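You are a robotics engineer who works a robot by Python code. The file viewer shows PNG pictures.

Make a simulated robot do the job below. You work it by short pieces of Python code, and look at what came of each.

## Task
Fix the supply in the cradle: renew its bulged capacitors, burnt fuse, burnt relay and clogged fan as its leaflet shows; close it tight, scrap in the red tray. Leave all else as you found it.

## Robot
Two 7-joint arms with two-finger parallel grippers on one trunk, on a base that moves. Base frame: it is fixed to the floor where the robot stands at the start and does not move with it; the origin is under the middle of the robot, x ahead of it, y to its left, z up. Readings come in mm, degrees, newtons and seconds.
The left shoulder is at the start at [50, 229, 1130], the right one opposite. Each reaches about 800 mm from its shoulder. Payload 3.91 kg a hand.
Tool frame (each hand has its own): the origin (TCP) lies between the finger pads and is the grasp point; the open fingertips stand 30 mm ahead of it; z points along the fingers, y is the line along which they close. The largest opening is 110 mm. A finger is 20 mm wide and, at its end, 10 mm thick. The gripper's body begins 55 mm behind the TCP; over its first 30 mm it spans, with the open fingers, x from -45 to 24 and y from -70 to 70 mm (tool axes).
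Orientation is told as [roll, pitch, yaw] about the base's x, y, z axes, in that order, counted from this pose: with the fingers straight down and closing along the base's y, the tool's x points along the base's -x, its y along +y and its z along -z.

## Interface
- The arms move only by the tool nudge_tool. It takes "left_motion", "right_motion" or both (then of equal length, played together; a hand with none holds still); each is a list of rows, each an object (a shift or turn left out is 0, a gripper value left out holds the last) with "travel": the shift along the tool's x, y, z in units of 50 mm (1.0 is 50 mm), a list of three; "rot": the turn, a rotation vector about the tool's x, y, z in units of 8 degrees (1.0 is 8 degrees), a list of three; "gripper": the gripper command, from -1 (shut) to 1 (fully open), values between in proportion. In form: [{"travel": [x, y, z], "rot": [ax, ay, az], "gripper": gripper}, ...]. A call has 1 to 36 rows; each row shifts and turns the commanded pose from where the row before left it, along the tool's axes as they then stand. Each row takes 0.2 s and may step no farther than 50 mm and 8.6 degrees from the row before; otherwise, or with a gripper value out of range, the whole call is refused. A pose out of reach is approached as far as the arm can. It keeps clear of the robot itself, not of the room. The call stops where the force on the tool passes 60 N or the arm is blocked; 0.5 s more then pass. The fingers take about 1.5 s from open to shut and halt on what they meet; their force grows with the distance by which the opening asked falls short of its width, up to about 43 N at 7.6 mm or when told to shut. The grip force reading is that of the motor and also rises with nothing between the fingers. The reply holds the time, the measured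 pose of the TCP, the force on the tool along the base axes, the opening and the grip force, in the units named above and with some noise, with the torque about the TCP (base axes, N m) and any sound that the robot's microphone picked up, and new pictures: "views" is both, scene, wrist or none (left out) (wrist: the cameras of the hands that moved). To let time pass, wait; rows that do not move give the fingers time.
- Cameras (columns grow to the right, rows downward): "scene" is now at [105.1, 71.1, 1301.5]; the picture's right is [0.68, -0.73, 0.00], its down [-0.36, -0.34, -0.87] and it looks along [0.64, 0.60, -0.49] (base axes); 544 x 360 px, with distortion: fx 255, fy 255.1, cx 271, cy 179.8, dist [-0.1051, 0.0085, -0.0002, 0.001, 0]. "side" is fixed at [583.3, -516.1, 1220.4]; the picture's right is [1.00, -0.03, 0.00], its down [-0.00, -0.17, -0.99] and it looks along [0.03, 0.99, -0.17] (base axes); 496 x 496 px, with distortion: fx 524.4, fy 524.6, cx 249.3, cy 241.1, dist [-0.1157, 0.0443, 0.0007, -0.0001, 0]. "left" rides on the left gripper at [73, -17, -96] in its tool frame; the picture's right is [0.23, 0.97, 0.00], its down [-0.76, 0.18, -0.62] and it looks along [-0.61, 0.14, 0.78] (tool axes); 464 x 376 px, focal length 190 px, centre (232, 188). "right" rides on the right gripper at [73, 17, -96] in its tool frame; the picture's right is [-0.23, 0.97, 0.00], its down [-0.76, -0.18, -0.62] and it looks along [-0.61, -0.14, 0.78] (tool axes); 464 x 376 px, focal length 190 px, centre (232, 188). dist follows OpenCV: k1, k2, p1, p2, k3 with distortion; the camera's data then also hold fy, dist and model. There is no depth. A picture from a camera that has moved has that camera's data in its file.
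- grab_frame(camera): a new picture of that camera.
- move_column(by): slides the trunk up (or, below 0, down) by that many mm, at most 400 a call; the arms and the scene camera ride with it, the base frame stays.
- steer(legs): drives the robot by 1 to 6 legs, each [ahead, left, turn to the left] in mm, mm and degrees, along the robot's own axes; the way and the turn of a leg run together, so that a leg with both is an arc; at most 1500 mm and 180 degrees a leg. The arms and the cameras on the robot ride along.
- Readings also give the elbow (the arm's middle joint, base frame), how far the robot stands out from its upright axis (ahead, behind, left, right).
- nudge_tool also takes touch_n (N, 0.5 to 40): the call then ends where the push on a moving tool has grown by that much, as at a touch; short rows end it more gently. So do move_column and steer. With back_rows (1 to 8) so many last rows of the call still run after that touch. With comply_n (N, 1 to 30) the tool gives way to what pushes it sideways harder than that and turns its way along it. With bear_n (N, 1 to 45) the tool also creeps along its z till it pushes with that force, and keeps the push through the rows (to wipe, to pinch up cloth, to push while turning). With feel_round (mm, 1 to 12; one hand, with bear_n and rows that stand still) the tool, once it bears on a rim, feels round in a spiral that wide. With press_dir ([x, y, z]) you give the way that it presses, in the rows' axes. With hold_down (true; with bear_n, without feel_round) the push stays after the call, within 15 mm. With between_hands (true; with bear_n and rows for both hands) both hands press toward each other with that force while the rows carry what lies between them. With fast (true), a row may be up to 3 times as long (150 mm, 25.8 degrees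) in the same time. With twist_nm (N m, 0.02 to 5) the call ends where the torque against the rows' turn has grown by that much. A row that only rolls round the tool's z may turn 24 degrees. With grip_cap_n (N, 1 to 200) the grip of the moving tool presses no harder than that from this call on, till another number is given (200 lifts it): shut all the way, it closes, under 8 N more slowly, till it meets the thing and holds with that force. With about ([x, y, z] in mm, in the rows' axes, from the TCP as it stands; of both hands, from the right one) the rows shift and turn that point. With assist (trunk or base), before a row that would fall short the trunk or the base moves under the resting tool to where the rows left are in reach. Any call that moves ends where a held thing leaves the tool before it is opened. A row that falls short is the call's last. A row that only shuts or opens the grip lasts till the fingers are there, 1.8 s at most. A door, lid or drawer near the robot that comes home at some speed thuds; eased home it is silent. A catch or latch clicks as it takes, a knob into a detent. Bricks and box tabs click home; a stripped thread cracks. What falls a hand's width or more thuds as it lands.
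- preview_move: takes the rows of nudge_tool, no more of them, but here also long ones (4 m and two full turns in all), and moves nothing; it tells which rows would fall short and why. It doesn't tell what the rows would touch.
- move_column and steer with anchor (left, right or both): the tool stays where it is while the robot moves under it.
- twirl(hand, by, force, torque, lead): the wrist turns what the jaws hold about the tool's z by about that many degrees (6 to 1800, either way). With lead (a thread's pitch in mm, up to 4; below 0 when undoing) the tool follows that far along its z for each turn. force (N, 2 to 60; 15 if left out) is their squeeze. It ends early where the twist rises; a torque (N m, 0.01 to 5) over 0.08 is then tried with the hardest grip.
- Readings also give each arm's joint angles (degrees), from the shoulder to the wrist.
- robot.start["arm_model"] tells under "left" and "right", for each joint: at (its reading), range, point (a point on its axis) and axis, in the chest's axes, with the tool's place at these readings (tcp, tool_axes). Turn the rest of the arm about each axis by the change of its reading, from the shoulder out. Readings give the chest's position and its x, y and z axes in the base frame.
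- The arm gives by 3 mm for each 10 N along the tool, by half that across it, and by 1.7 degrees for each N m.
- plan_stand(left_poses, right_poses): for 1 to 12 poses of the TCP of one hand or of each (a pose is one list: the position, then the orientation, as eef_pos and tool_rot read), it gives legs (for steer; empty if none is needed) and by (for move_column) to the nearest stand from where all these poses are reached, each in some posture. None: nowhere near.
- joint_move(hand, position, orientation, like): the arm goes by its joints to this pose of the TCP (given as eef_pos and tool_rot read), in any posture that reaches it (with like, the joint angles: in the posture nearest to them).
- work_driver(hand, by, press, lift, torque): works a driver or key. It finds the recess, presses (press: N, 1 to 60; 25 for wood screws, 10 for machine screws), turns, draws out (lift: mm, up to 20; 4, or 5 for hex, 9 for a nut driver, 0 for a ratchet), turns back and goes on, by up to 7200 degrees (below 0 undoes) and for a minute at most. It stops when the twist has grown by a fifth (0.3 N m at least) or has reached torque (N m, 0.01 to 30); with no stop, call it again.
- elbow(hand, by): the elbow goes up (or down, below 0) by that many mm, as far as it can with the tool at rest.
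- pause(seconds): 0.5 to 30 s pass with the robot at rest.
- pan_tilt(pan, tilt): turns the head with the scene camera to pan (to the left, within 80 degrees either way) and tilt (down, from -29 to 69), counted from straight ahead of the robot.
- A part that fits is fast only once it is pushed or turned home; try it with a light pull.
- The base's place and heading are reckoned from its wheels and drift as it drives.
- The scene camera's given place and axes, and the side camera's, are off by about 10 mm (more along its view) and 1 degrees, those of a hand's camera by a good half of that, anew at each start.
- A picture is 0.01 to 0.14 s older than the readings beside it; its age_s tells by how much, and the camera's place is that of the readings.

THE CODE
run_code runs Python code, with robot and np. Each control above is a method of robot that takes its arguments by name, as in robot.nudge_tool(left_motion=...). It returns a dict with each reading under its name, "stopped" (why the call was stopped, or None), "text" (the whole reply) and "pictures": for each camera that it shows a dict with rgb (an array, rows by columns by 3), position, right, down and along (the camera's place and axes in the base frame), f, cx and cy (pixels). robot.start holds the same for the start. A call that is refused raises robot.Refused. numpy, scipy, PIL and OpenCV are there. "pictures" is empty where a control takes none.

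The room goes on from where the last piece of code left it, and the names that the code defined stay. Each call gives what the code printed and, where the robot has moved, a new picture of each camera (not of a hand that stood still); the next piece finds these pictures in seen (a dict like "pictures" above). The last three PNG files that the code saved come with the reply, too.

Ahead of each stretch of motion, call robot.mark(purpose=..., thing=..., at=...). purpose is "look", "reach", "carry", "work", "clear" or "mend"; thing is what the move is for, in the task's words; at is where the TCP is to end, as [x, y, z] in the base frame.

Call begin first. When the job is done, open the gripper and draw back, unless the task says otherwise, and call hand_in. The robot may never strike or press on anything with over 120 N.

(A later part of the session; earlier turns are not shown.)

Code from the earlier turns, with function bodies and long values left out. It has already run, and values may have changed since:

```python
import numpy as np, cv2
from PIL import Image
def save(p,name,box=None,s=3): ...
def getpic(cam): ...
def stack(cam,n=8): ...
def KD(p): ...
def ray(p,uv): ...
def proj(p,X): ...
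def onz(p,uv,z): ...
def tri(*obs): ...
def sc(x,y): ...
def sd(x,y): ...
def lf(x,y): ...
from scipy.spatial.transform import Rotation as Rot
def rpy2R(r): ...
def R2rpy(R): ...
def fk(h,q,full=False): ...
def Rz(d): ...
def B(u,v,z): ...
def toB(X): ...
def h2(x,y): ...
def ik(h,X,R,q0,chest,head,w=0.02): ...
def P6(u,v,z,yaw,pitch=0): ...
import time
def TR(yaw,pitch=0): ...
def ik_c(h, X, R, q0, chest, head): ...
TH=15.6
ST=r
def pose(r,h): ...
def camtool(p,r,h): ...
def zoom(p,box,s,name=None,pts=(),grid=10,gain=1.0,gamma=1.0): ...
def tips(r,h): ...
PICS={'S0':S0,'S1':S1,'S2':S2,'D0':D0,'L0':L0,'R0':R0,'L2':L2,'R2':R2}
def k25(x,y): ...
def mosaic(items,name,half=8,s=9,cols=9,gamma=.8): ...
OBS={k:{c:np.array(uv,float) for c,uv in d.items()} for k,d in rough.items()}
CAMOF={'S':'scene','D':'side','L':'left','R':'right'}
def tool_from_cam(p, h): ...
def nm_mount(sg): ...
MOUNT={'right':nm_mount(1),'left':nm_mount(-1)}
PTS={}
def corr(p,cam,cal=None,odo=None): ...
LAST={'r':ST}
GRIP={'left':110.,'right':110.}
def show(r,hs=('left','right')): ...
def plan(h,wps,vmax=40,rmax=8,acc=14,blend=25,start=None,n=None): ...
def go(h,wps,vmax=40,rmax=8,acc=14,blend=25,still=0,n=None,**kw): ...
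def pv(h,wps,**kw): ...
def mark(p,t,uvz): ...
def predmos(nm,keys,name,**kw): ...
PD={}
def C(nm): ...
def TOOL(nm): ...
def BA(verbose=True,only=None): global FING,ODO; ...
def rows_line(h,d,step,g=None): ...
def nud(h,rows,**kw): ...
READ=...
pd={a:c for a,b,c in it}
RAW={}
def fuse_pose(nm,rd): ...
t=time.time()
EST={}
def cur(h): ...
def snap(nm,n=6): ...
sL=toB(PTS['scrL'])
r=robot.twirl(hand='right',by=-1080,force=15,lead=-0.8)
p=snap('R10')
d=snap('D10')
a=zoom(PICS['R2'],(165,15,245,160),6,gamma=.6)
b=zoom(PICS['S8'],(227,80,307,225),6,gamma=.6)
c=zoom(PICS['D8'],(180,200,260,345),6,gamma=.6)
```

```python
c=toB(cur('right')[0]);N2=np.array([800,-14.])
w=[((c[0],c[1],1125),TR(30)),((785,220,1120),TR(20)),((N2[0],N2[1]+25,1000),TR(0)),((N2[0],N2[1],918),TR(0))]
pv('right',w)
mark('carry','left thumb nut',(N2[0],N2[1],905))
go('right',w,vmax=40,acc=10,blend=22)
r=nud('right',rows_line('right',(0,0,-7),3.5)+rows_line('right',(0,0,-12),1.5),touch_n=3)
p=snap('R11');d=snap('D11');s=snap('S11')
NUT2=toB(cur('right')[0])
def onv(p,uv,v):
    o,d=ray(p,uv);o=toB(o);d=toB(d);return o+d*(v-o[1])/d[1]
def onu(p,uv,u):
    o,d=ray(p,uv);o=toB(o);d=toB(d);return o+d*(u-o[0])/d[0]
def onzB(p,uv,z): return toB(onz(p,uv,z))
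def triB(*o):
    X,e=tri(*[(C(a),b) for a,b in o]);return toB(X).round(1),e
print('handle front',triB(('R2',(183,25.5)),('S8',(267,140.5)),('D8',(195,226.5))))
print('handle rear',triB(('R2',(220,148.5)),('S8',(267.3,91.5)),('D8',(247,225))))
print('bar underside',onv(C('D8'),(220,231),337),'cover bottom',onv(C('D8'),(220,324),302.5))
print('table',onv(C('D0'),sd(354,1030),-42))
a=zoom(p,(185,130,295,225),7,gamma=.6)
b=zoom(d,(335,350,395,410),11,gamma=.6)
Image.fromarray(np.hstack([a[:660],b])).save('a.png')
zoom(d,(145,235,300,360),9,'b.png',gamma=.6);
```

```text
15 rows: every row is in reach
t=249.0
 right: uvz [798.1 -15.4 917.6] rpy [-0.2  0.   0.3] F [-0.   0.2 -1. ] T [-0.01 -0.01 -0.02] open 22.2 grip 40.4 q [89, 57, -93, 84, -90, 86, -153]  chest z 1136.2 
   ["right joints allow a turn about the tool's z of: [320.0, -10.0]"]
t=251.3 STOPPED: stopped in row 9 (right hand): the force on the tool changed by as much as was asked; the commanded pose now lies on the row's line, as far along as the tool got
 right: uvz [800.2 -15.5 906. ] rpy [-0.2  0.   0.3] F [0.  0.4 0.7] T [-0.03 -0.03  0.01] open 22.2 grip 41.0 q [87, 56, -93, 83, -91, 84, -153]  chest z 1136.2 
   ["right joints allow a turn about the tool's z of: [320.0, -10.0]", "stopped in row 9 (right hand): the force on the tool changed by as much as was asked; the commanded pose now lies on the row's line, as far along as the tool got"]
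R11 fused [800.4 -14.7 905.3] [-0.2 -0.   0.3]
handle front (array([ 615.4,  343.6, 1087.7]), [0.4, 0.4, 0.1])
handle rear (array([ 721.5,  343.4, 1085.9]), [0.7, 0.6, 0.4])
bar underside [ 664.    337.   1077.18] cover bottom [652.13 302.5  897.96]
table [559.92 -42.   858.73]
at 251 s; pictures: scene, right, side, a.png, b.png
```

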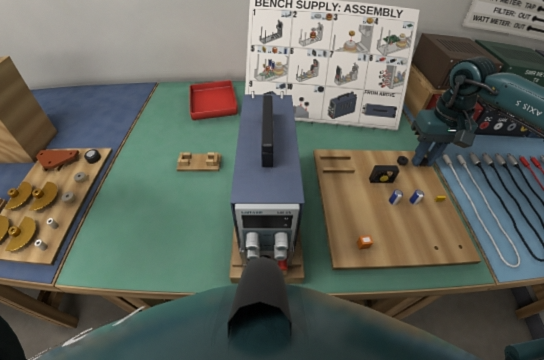

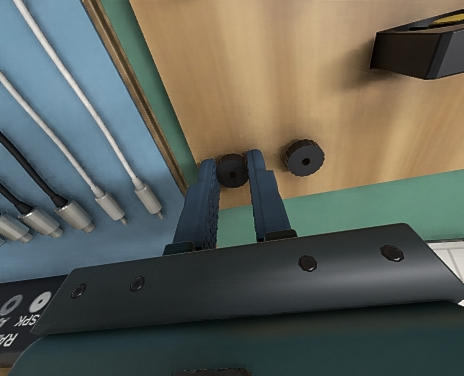

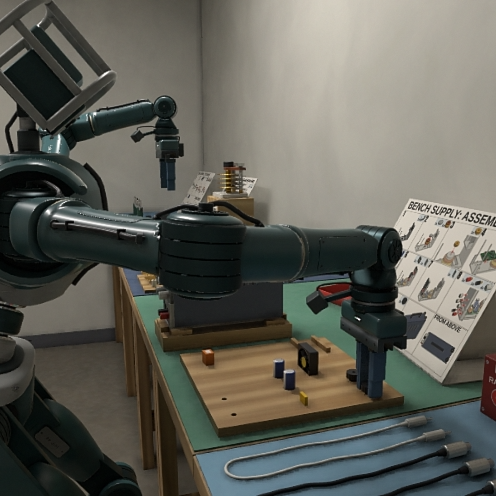

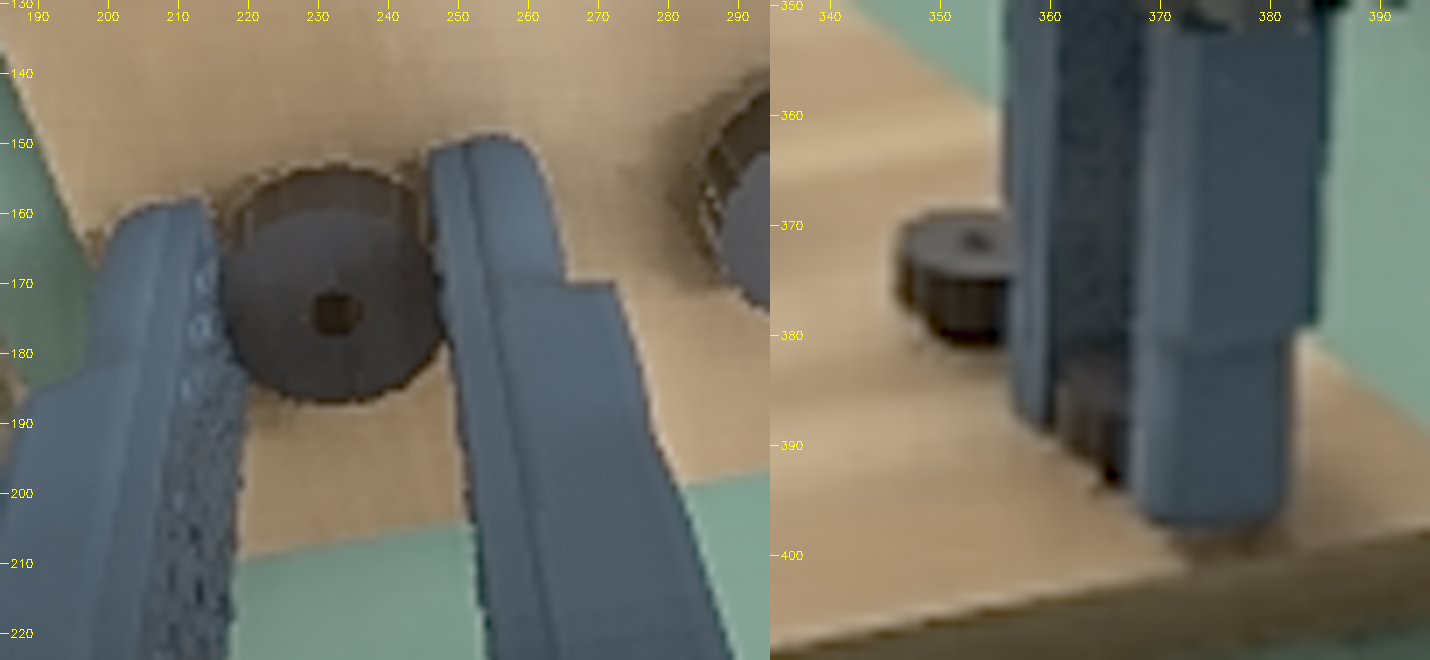

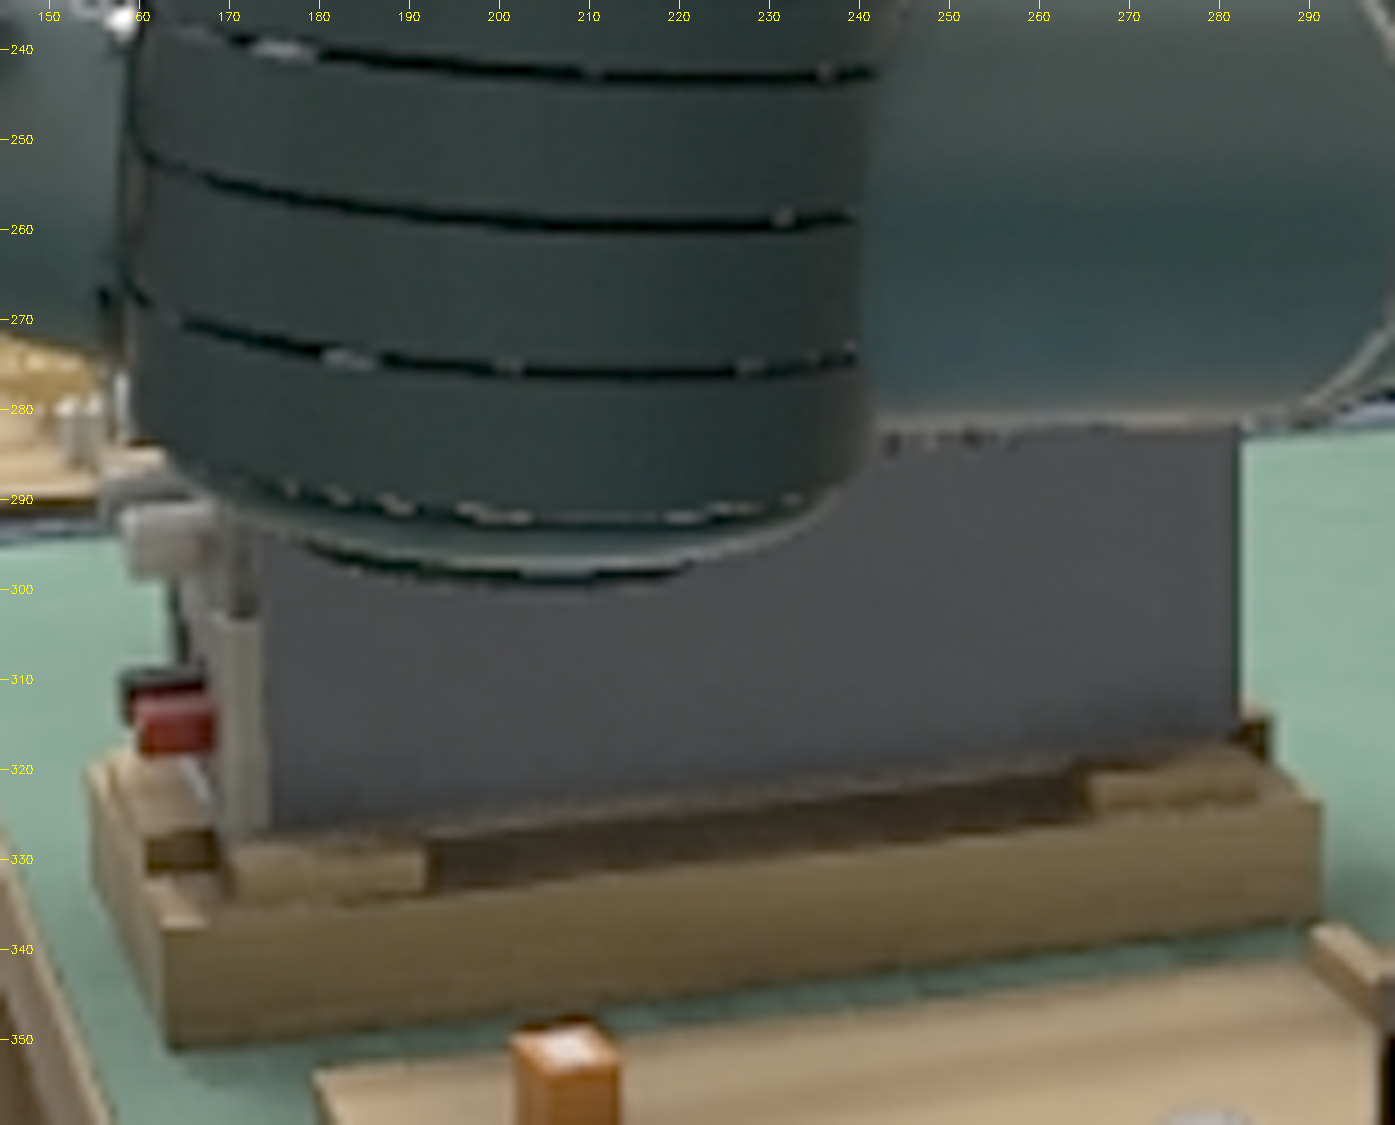

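```python
for nm,uv in[('NL',(476,280)),('NR',(592,267)),('FR',(580,198)),('FL',(474,207))]:
    print('tray',nm,onzB(C('S2'),k25(*uv),881))
print(triB(('S2',k25(474,207)),('D0',sd(925,405))),triB(('S2',k25(476,280)),('D0',sd(745,432))))
print(toB(LAST['r']['chest position']),toB(cur('left')[0]))
w=[((650,560,1160),TR(0),60),((672,343.5,1150),TR(0),36),((672,343.5,1088),TR(0)),((672,343.5,1270),TR(0)),((660,640,1270),TR(0)),((660,640,1050),TR(0))]
pv('left',w,vmax=48)
```

```text
tray NL [971.99 551.   881.  ]
tray NR [996.03 428.56 881.  ]
tray FR [1150.63  457.95  881.  ]
tray FL [1129.76  588.33  881.  ]
(array([1125.9,  587.2,  882.4]), [0.6, 0.6]) (array([971.4, 550.3, 883.4]), [1.6, 1.6])
[ 287.27  343.92 1136.2 ] [ 631.35  789.81 1164.5 ]
28 rows: left hand would fall short: row 9, 10, 11, 14, 15 (row 9: joint 2 at its end (1 is at the shoulder); short by 26.0 mm and 1.0 degrees; another posture of the arm reaches the last pose; with assist the robot looks for a place from which the rows are in reach)
at 251 s; pictures: scene, side
```

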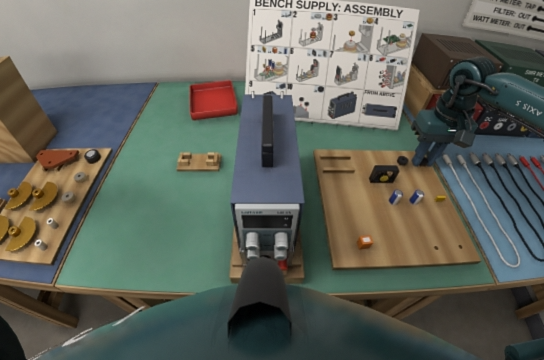

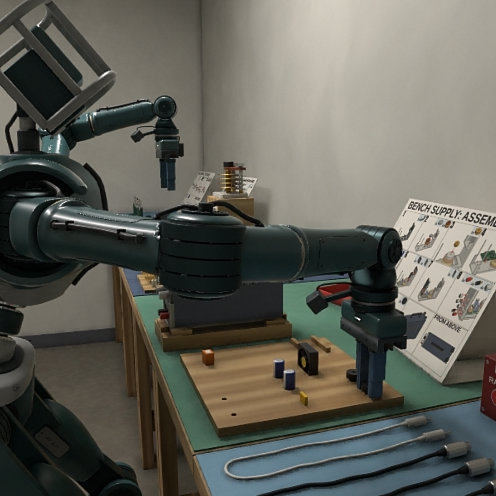

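```python
def chest(): return np.array(LAST['r']['chest position'],float)
HEAD=15.55
def fkB(h,q,ch=None):
    ch=chest() if ch is None else ch
    X,R,pts=fk(h,q,True);Q=Rz(HEAD)
    return toB(Q@X+ch),Q@R,[toB(Q@p+ch) for p in pts]
q0=np.array(LAST['r']['left_joint angles'])
q1,e,er=ik_c('left',B(672,343.5,1150),TR(0),np.array([111,17,-97,108,109,-84,89.]),chest(),HEAD);print(q1,e)
for t in np.linspace(0,1,11):
    X,R,pts=fkB('left',q0+(q1-q0)*t);print(round(t,1),X.round(0),R2rpy(Rz(-TH)@R).round(0),'elbow',pts[3].round(0))
```

```text
[123.6   14.55 -92.77  91.64 122.69 -94.78  77.73] 0.003527736044099456
0.0 [ 631.  789. 1165.] [-0. -0.  0.] elbow [ 345.  846. 1284.]
0.1 [ 626.  804. 1135.] [-12.  -1.   9.] elbow [ 330.  869. 1230.]
0.2 [ 638.  793. 1104.] [-23.   0.  14.] elbow [ 339.  881. 1176.]
0.3 [ 662.  758. 1081.] [-32.   4.  15.] elbow [ 368.  882. 1129.]
0.4 [ 690.  704. 1074.] [-39.   7.  12.] elbow [ 414.  872. 1099.]
0.5 [ 714.  636. 1083.] [-41.  10.   7.] elbow [ 469.  851. 1090.]
0.6 [ 725.  562. 1102.] [-40.  12.   1.] elbow [ 523.  820. 1104.]
0.7 [ 722.  490. 1124.] [-35.  12.  -3.] elbow [ 568.  781. 1138.]
0.8 [ 707.  426. 1141.] [-25.  11.  -5.] elbow [ 597.  735. 1188.]
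0.9 [ 687.  376. 1149.] [-13.   7.  -3.] elbow [ 606.  685. 1246.]
1.0 [ 672.  344. 1150.] [-0. -0. -0.] elbow [ 592.  631. 1304.]
at 251 s; pictures: none, as the robot has not moved
```

```python
mark('clear','left thumb nut',(790,0,960))
robot.nudge_tool(right_motion=[{'gripper':35/55-1}]);GRIP['right']=35
go('right',[((NUT2[0],NUT2[1],935),TR(0)),((780,10,970),TR(0))],vmax=30,acc=10,blend=12)
mark('reach','cover of the supply',(672,343.5,1088))
try:
    r=robot.joint_move(hand='left',position=B(672,343.5,1155).tolist(),orientation=R2rpy(TR(0)).tolist(),like=q1.tolist())
    show(r,('left',))
    p=snap('L12');s=snap('S12')
    zoom(p,(60,0,400,260),4,'a.png',pts=proj(p,[PTS[k] for k in PTS]+[B(615.4,343.5,1087),B(721.5,343.5,1087)]),grid=20,gamma=.8)
except robot.Refused as e: print('refused',e)
```

```text
t=253.3
 right: uvz [779.5   9.9 968.8] rpy [ 0.2  0.  -0.2] F [-0.2  0.7 -0.1] T [ 0.03  0.   -0.01] open 35.4 grip 0.1 q [93, 58, -90, 91, -88, 92, -147]  chest z 1136.2 
   ["right joints allow a turn about the tool's z of: [320.0, -20.0]"]
t=257.6
 left: uvz [ 671.6  343.2 1155.1] rpy [0.2 0.2 0.3] F [ 0.1  0.6 -0.1] T [0.   0.01 0.  ] open 110.3 grip 0.0 q [123, 14, -91, 91, 122, -96, 78]  chest z 1136.3 
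   
L12 fused [ 671.7  343.6 1154.5] [0.1 0.2 0.3]
at 258 s; pictures: scene, right, left, side, a.png
```

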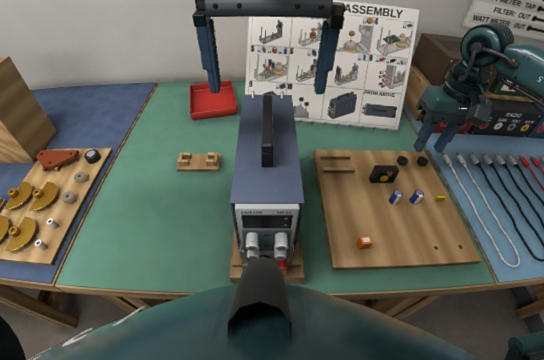

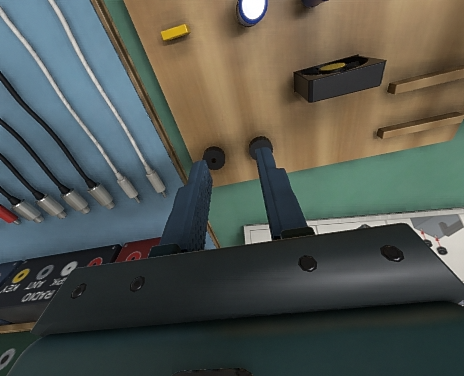

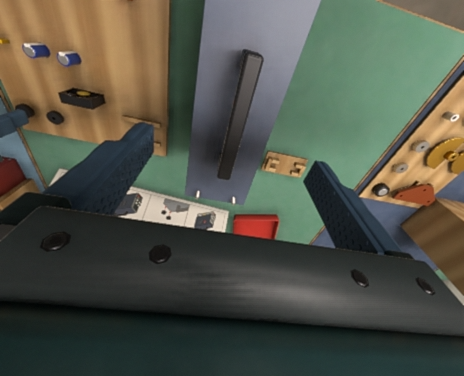

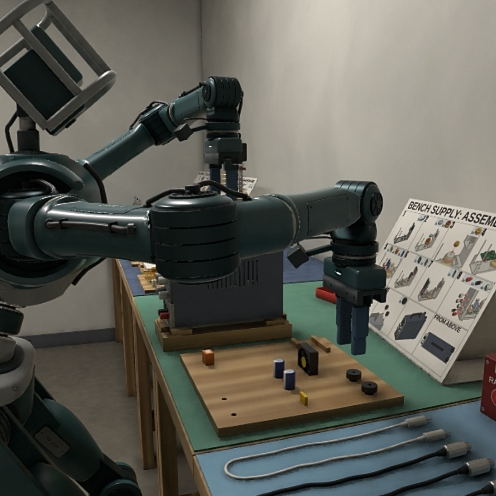

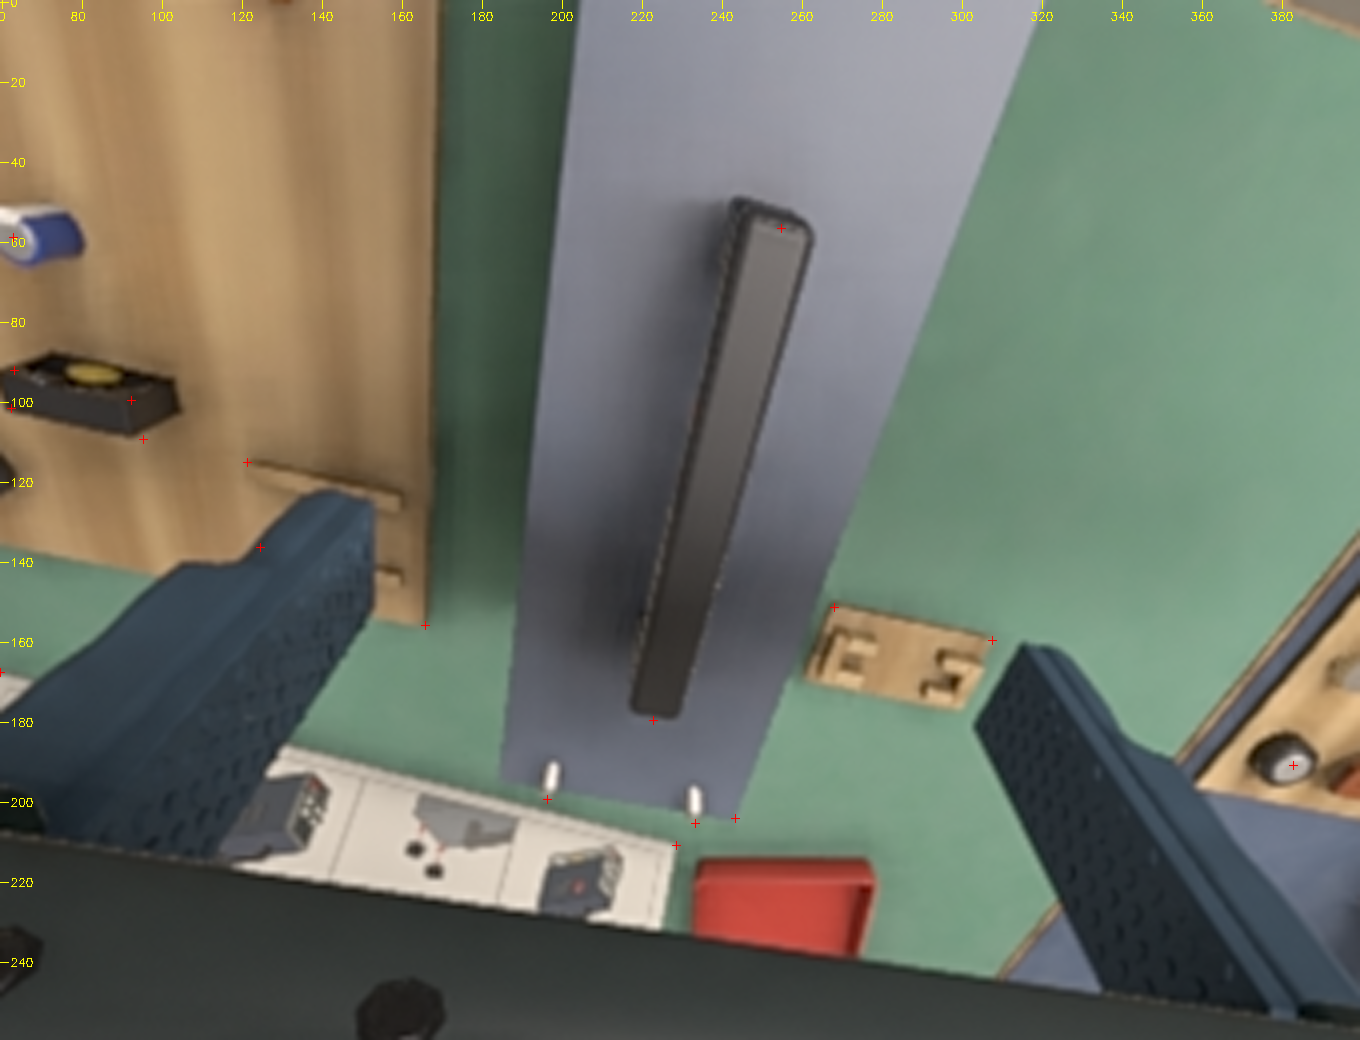

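```python
snap('R12')
go('left',[((671.5,343.5,1089),TR(0),30)],vmax=16,acc=6)
r=nud('left',[{'gripper':-1}])
snap('L13');COVER_GRIP=toB(cur('left')[0])
mark('carry','cover of the supply',(660,650,1050))
r=nud('left',rows_line('left',(0,0,24),4)+[{},{},{}],touch_n=25)
p=snap('L14');d=snap('D14')
```

```text
R12 fused [780.1   9.8 968.3] [ 0.2  0.  -0.2]
t=259.3
 left: uvz [ 672.5  343.9 1089.2] rpy [-0.2 -0.3 -0.3] F [-0.6  0.1 -0.2] T [-0.02  0.01 -0.01] open 30.3 grip 0.1 q [118, 16, -96, 98, 117, -88, 81]  chest z 1136.0 
   ["left joints allow a turn about the tool's z of: [260.0, -120.0]"]
t=260.0
 left: uvz [ 672.4  344.  1089.1] rpy [-0.2 -0.3 -0.2] F [-0.5 -0.2 -0.9] T [ 0.06 -0.03  0.05] open 13.8 grip 42.8 q [118, 16, -96, 98, 117, -88, 81]  chest z 1135.9 
   ["left joints allow a turn about the tool's z of: [260.0, -120.0]"]
L13 fused [ 672.7  343.7 1089. ] [-0.2 -0.3 -0.3]
t=262.0
 left: uvz [ 672.2  343.1 1112.6] rpy [-0.3 -0.2  0. ] F [-0.6 -1.2 -4.1] T [-0.07 -0.04  0.15] open 13.8 grip 43.2 q [120, 16, -94, 96, 118, -91, 80]  chest z 1135.9 
   ["left joints allow a turn about the tool's z of: [260.0, -120.0]"]
L14 fused [ 671.5  343.4 1111.9] [-0.3 -0.2 -0.1]
at 262 s; pictures: scene, left, side
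```

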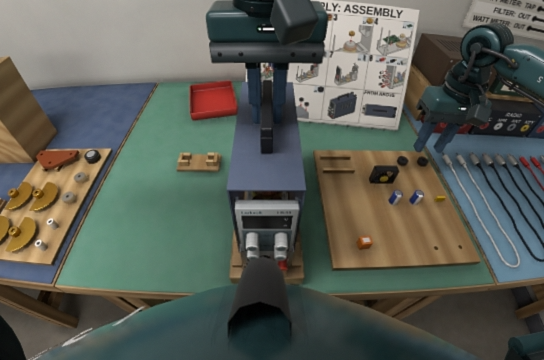

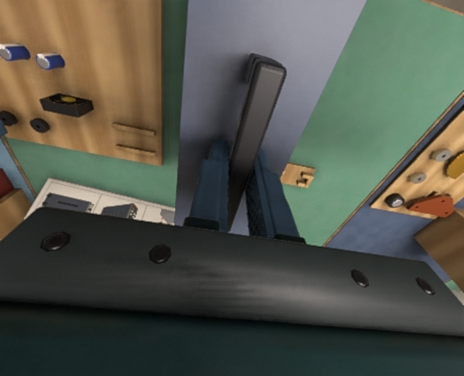

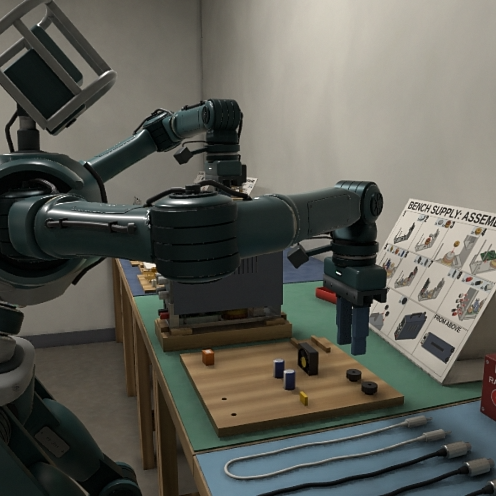

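```python
r=nud('left',rows_line('left',(0,0,80),8),touch_n=12)
if not r['stopped']:
    r=show(robot.move_column(by=80))
p=snap('L15');d=snap('D15',12);s=snap('S15',12)
zoom(d,(145,130,300,360),5,'a.png',gamma=.6)
zoom(s,(200,80,340,300),5,'b.png',gamma=.7);
```

```text
t=265.7
 left: uvz [ 672.   342.3 1193.6] rpy [-0.3 -0.3 -0.1] F [ 0.6  0.  -4.2] T [-0.06 -0.03  0.06] open 13.8 grip 43.2 q [126, 13, -89, 86, 124, -101, 76]  chest z 1133.9 
   ["left joints allow a turn about the tool's z of: [250.0, -120.0]"]
t=267.2
 left: uvz [ 672.5  343.5 1271.6] rpy [-0.  -0.2 -0.3] F [ 0.1  0.5 -3.4] T [ 0.    0.01 -0.03] open 13.8 grip 43.1 q [126, 13, -90, 86, 125, -100, 76]
 right: uvz [ 781.3   10.8 1047.4] rpy [ 0.2  0.1 -0.2] F [0.1 0.1 0.2] T [ 0.    0.   -0.04] open 35.4 grip 0.1 q [94, 58, -91, 91, -88, 92, -147]  chest z 1215.4 
   
L15 fused [ 671.4  344.1 1271.3] [-0.1 -0.2 -0.3]
at 267 s; pictures: scene, right, left, side, a.png, b.png
```

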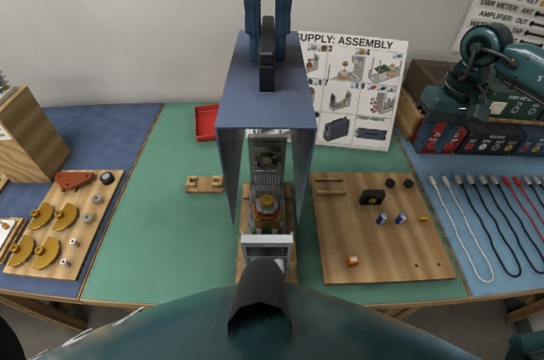

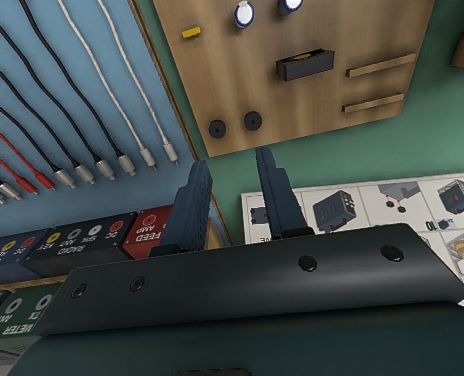

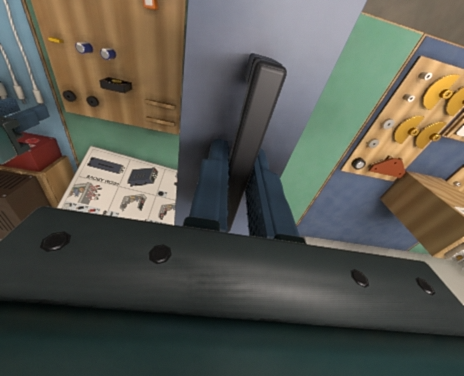

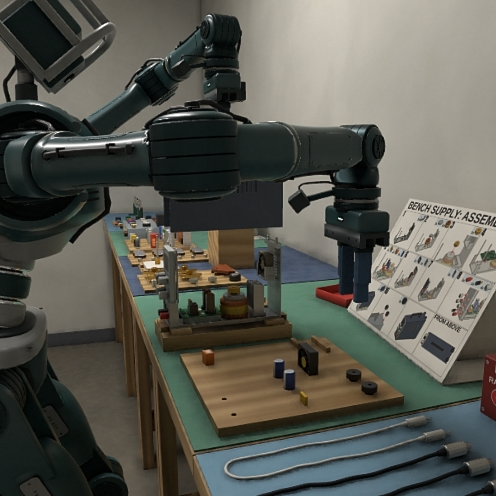

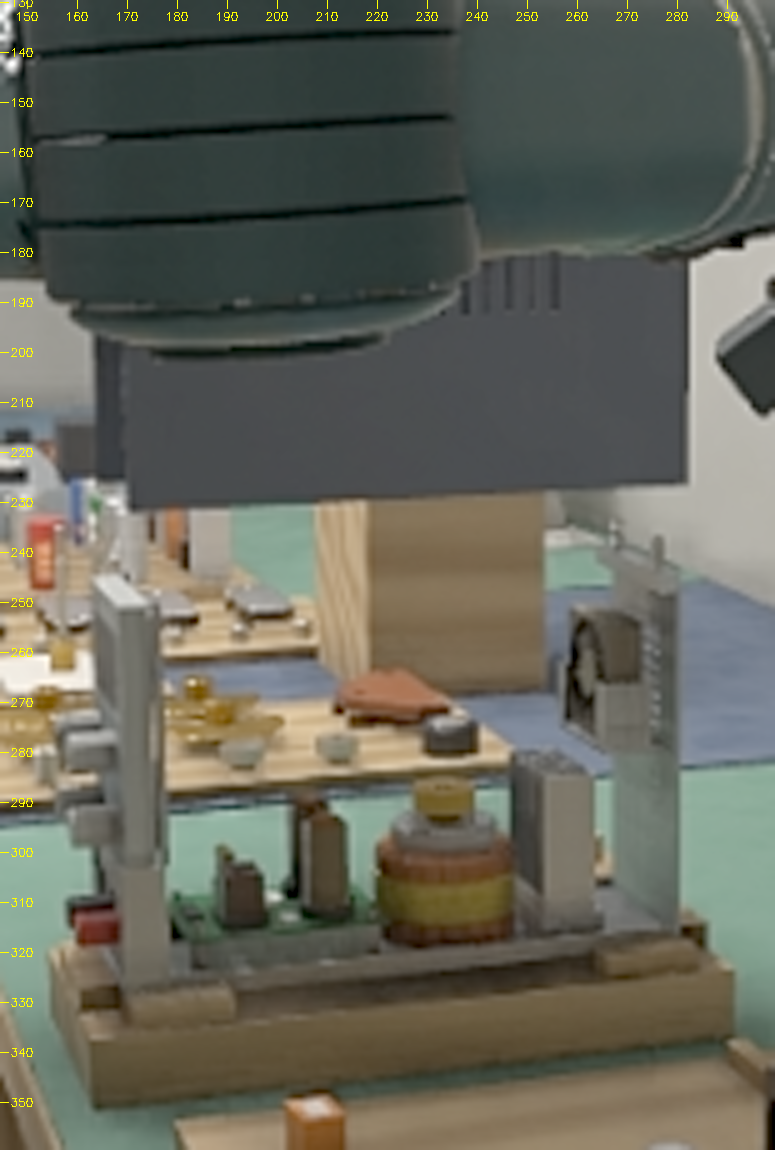

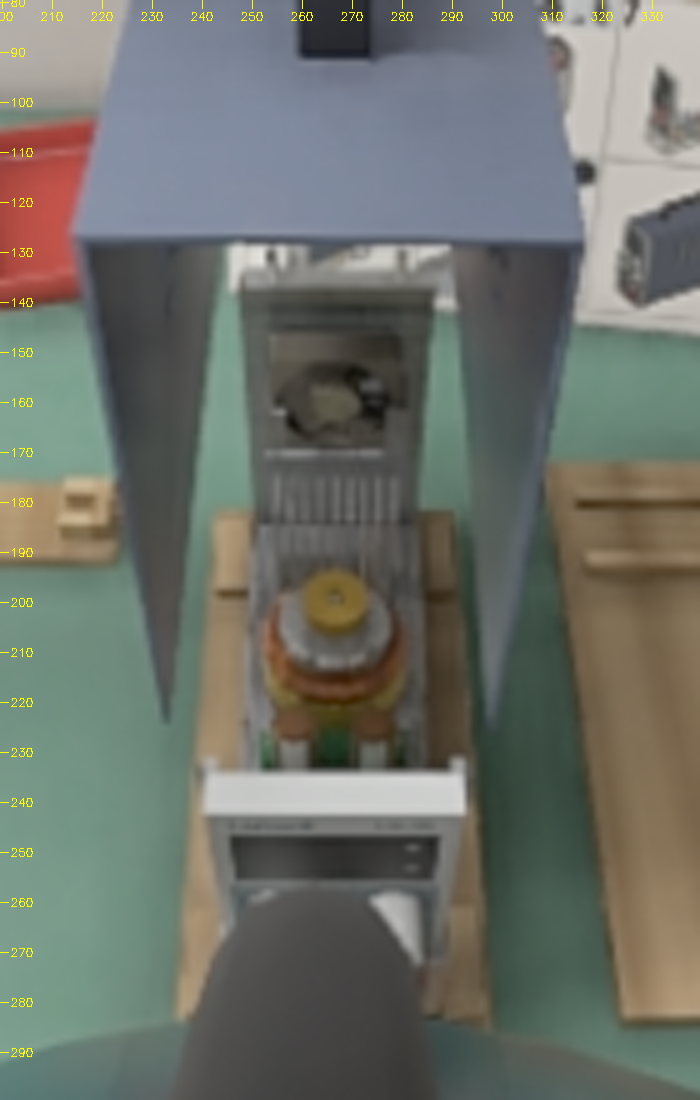

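```python
CV=np.array([790,675.])
w=[((690,470,1275),TR(0)),((CV[0]-15,CV[1]-30,1190),TR(0)),((CV[0],CV[1],1110),TR(0)),((CV[0],CV[1],1062),TR(0))]
pv('left',w)
mark('carry','cover of the supply',(CV[0],CV[1],1048))
go('left',w,vmax=36,acc=8,blend=30)
r=nud('left',rows_line('left',(0,0,-8),4)+rows_line('left',(0,0,-16),1.6),touch_n=4)
p=snap('L16');d=snap('D16',16);s=snap('S16',16)
COVER_DOWN=toB(cur('left')[0])
zoom(d,(150,225,295,340),9,'a.png',gamma=.7)
zoom(s,(225,120,310,270),8,'b.png',gamma=.7);
```

```text
14 rows: every row is in reach
t=270.9
 left: uvz [ 787.6  675.8 1063.2] rpy [0.2 0.1 0.1] F [ 0.2  0.2 -4.4] T [-0.02 -0.01  0.02] open 13.8 grip 42.8 q [102, 56, -101, 89, 96, -89, 33]  chest z 1219.3 
   ["left joints allow a turn about the tool's z of: [200.0, -140.0]"]
t=273.4 STOPPED: stopped in row 10 (left hand): the force on the tool changed by as much as was asked; the commanded pose now lies on the row's line, as far along as the tool got
 left: uvz [ 788.1  674.8 1047.8] rpy [0.1 0.1 0.1] F [ 0.1 -0.2 -2.4] T [-0.03 -0.02  0.  ] open 13.8 grip 43.2 q [100, 56, -101, 89, 96, -88, 32]  chest z 1219.3 
   ["left joints allow a turn about the tool's z of: [200.0, -140.0]", "stopped in row 10 (left hand): the force on the tool changed by as much as was asked; the commanded pose now lies on the row's line, as far along as the tool got"]
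L16 fused [ 788.4  675.  1047.5] [0.1 0.1 0. ]
at 273 s; pictures: scene, left, side, a.png, b.png
```

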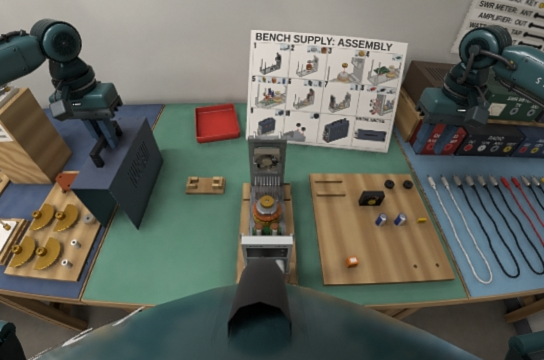

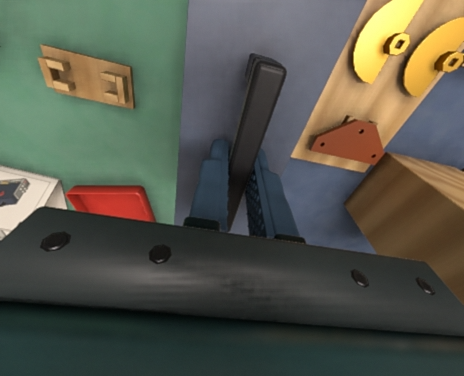

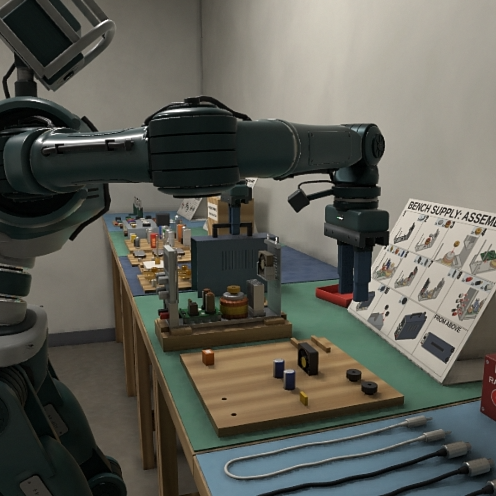

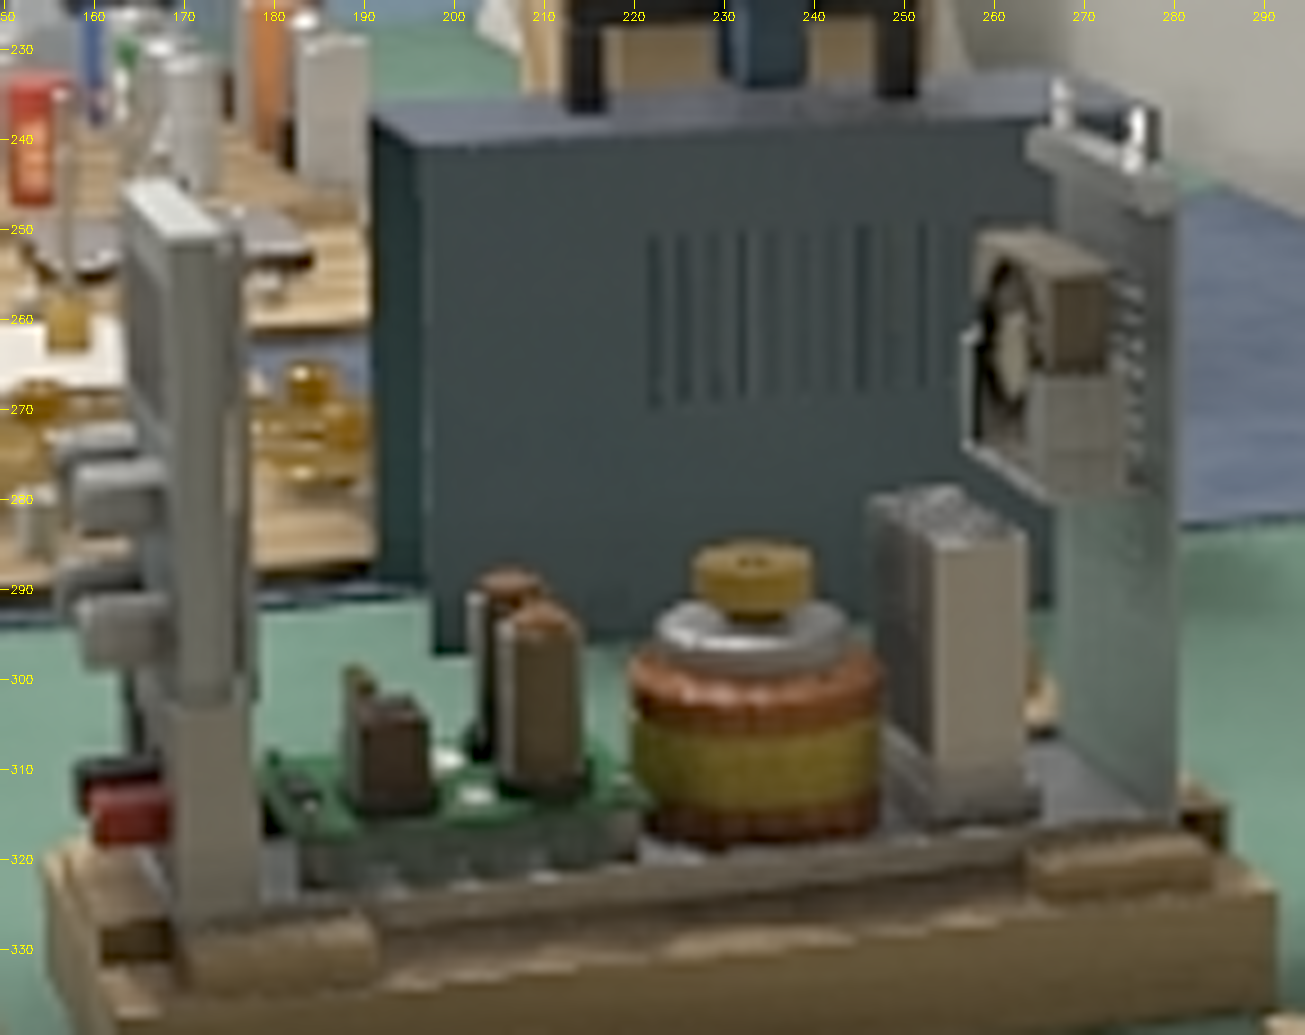

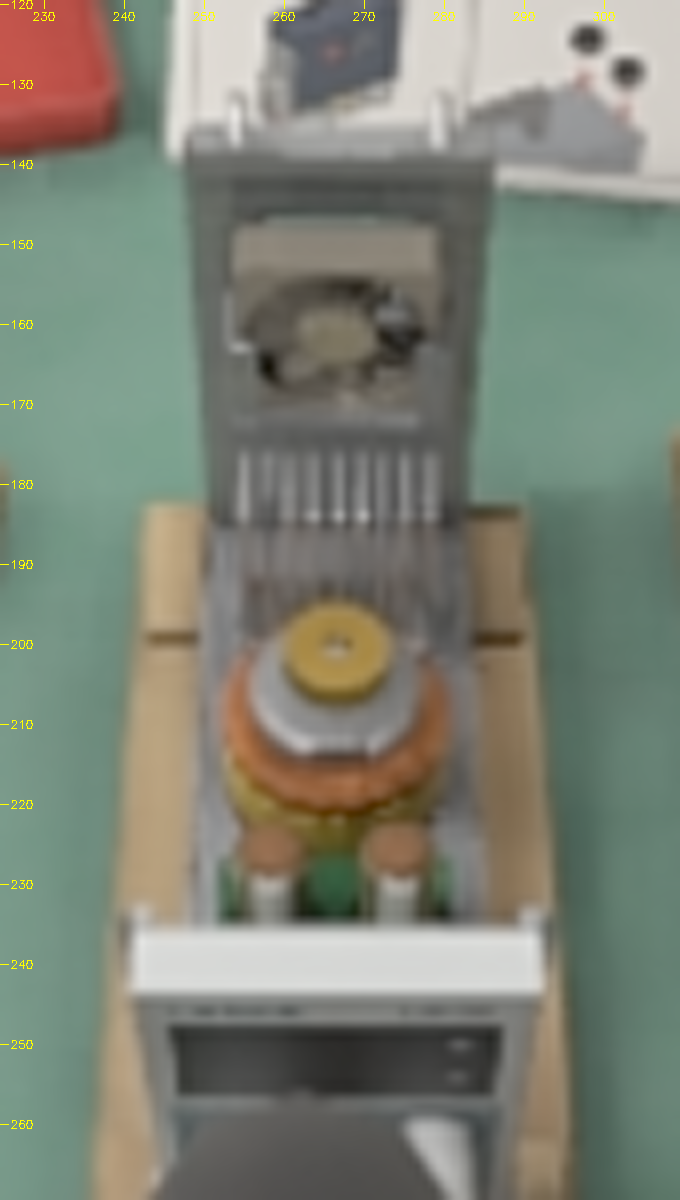

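```python
print('capL',triB(('S16',(258.3,225.5)),('D16',(206.5,289.5))))
print('capR',triB(('S16',(274.3,225.5)),('D16',(209.7,293.3))))
print('trafo nut',triB(('S16',(266.7,200.2)),('D16',(233.3,286.8))))
print('fan top FR',triB(('S16',(279.5,153.7)),('D16',(266.2,255.7))),'FL',triB(('S16',(253.7,153.7)),('D16',(258.2,251.3))))
print('fan top RR',triB(('S16',(279,147.7)),('D16',(272.3,255))))
print('flange FR',triB(('S16',(286.3,138.7)),('D16',(275.5,246.3))),'FL',triB(('S16',(247.8,138.7)),('D16',(264,240.3))))
print('stud R',triB(('S16',(279.5,131.3)),('D16',(276,236.7))),'L',triB(('S16',(254,131.3)),('D16',(267.3,233.5))))
print('sink FR',triB(('S16',(279,184.3)),('D16',(253.3,285.3))),'FL',triB(('S16',(254.5,184.3)),('D16',(246.7,280))))
print('panel top FR',triB(('S16',(292.7,243.7)),('D16',(168.7,251))),'FL',triB(('S16',(240.8,243.7)),('D16',(163,245))),'RR',triB(('S16',(292.3,235.7)),('D16',(174,250.3))))
print('rod R',triB(('S16',(291,233.7)),('D16',(175.6,251))))
d=C('D16')
print('relay top',onv(d,(193.2,303),325),'relay base',onv(d,(193.7,314.5),317),'fuse top',onv(d,(189.5,299.3),361))
print('cap base',onv(d,(209.8,311.5),316),'pcb corner',onv(d,(183,317.5),312),onv(d,(220.5,313.5),312))
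print('pocket top',onv(d,(269,266.2),316),'pocket bottom',onv(d,(269,280),316),'pocket u',onv(d,(265,270),316),onv(d,(274,270),316))
print('trafo',onv(d,(219.7,308),343),onv(d,(247.7,308),343),onv(d,(233,297),343))
print('knob tip',onv(d,(158,279.5),325),onv(d,(159,315),325))
zoom(PICS['D16'],(165,280,225,325),20,'a.png',gamma=.6,grid=5);
a=zoom(PICS['S16'],(248,68,330,115),14,gamma=.9,grid=0)
Image.fromarray(a).save('b.png')
zoom(PICS['D16'],(352,245,440,320),13,'c.png',gamma=.9,grid=0);
```

```text
capL (array([639.1, 358.6, 955.1]), [0.1, 0.1])
capR (array([639.1, 329.3, 954.7]), [0.2, 0.2])
trafo nut (array([692.1, 343.5, 960.3]), [0.3, 0.3])
fan top FR (array([ 754.8,  319.7, 1025.2]), [0.4, 0.4]) FL (array([ 754.2,  369.1, 1025.5]), [0.2, 0.2])
fan top RR (array([ 768.8,  320.5, 1026.4]), [1.5, 1.5])
flange FR (array([ 771.2,  307.3, 1046.7]), [2.0, 2.0]) FL (array([ 771.6,  380.3, 1046.9]), [1.0, 1.0])
stud R (array([ 776. ,  320.6, 1062.6]), [0.4, 0.4]) L (array([ 774.5,  368.1, 1062.8]), [0.7, 0.7])
sink FR (array([727.1, 319. , 966.5]), [0.5, 0.5]) FL (array([728.1, 368.5, 965.7]), [0.1, 0.1])
panel top FR (array([ 556.4,  307.7, 1048.5]), [0.3, 0.3]) FL (array([ 556. ,  377.7, 1048.7]), [0.3, 0.3]) RR (array([ 567.2,  307.8, 1049.6]), [0.4, 0.4])
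rod R (array([ 570.8,  309.3, 1048. ]), [0.8, 0.8])
relay top [604.27 325.   938.94] relay base [603.06 317.   917.9 ] fuse top [603.94 361.   936.95]
cap base [635.26 316.   921.22] pcb corner [580.84 312.   915.47] [655.92 312.   916.28]
pocket top [ 759.11  316.   1003.78] pocket bottom [759.12 316.   975.29] pocket u [750.58 316.   996.59] [769.85 316.   995.18]
trafo [662.29 343.   918.23] [721.99 343.   912.55] [690.69 343.   938.87]
knob tip [537.03 325.   991.48] [536.27 325.   920.92]
at 273 s; pictures: a.png, b.png, c.png
```

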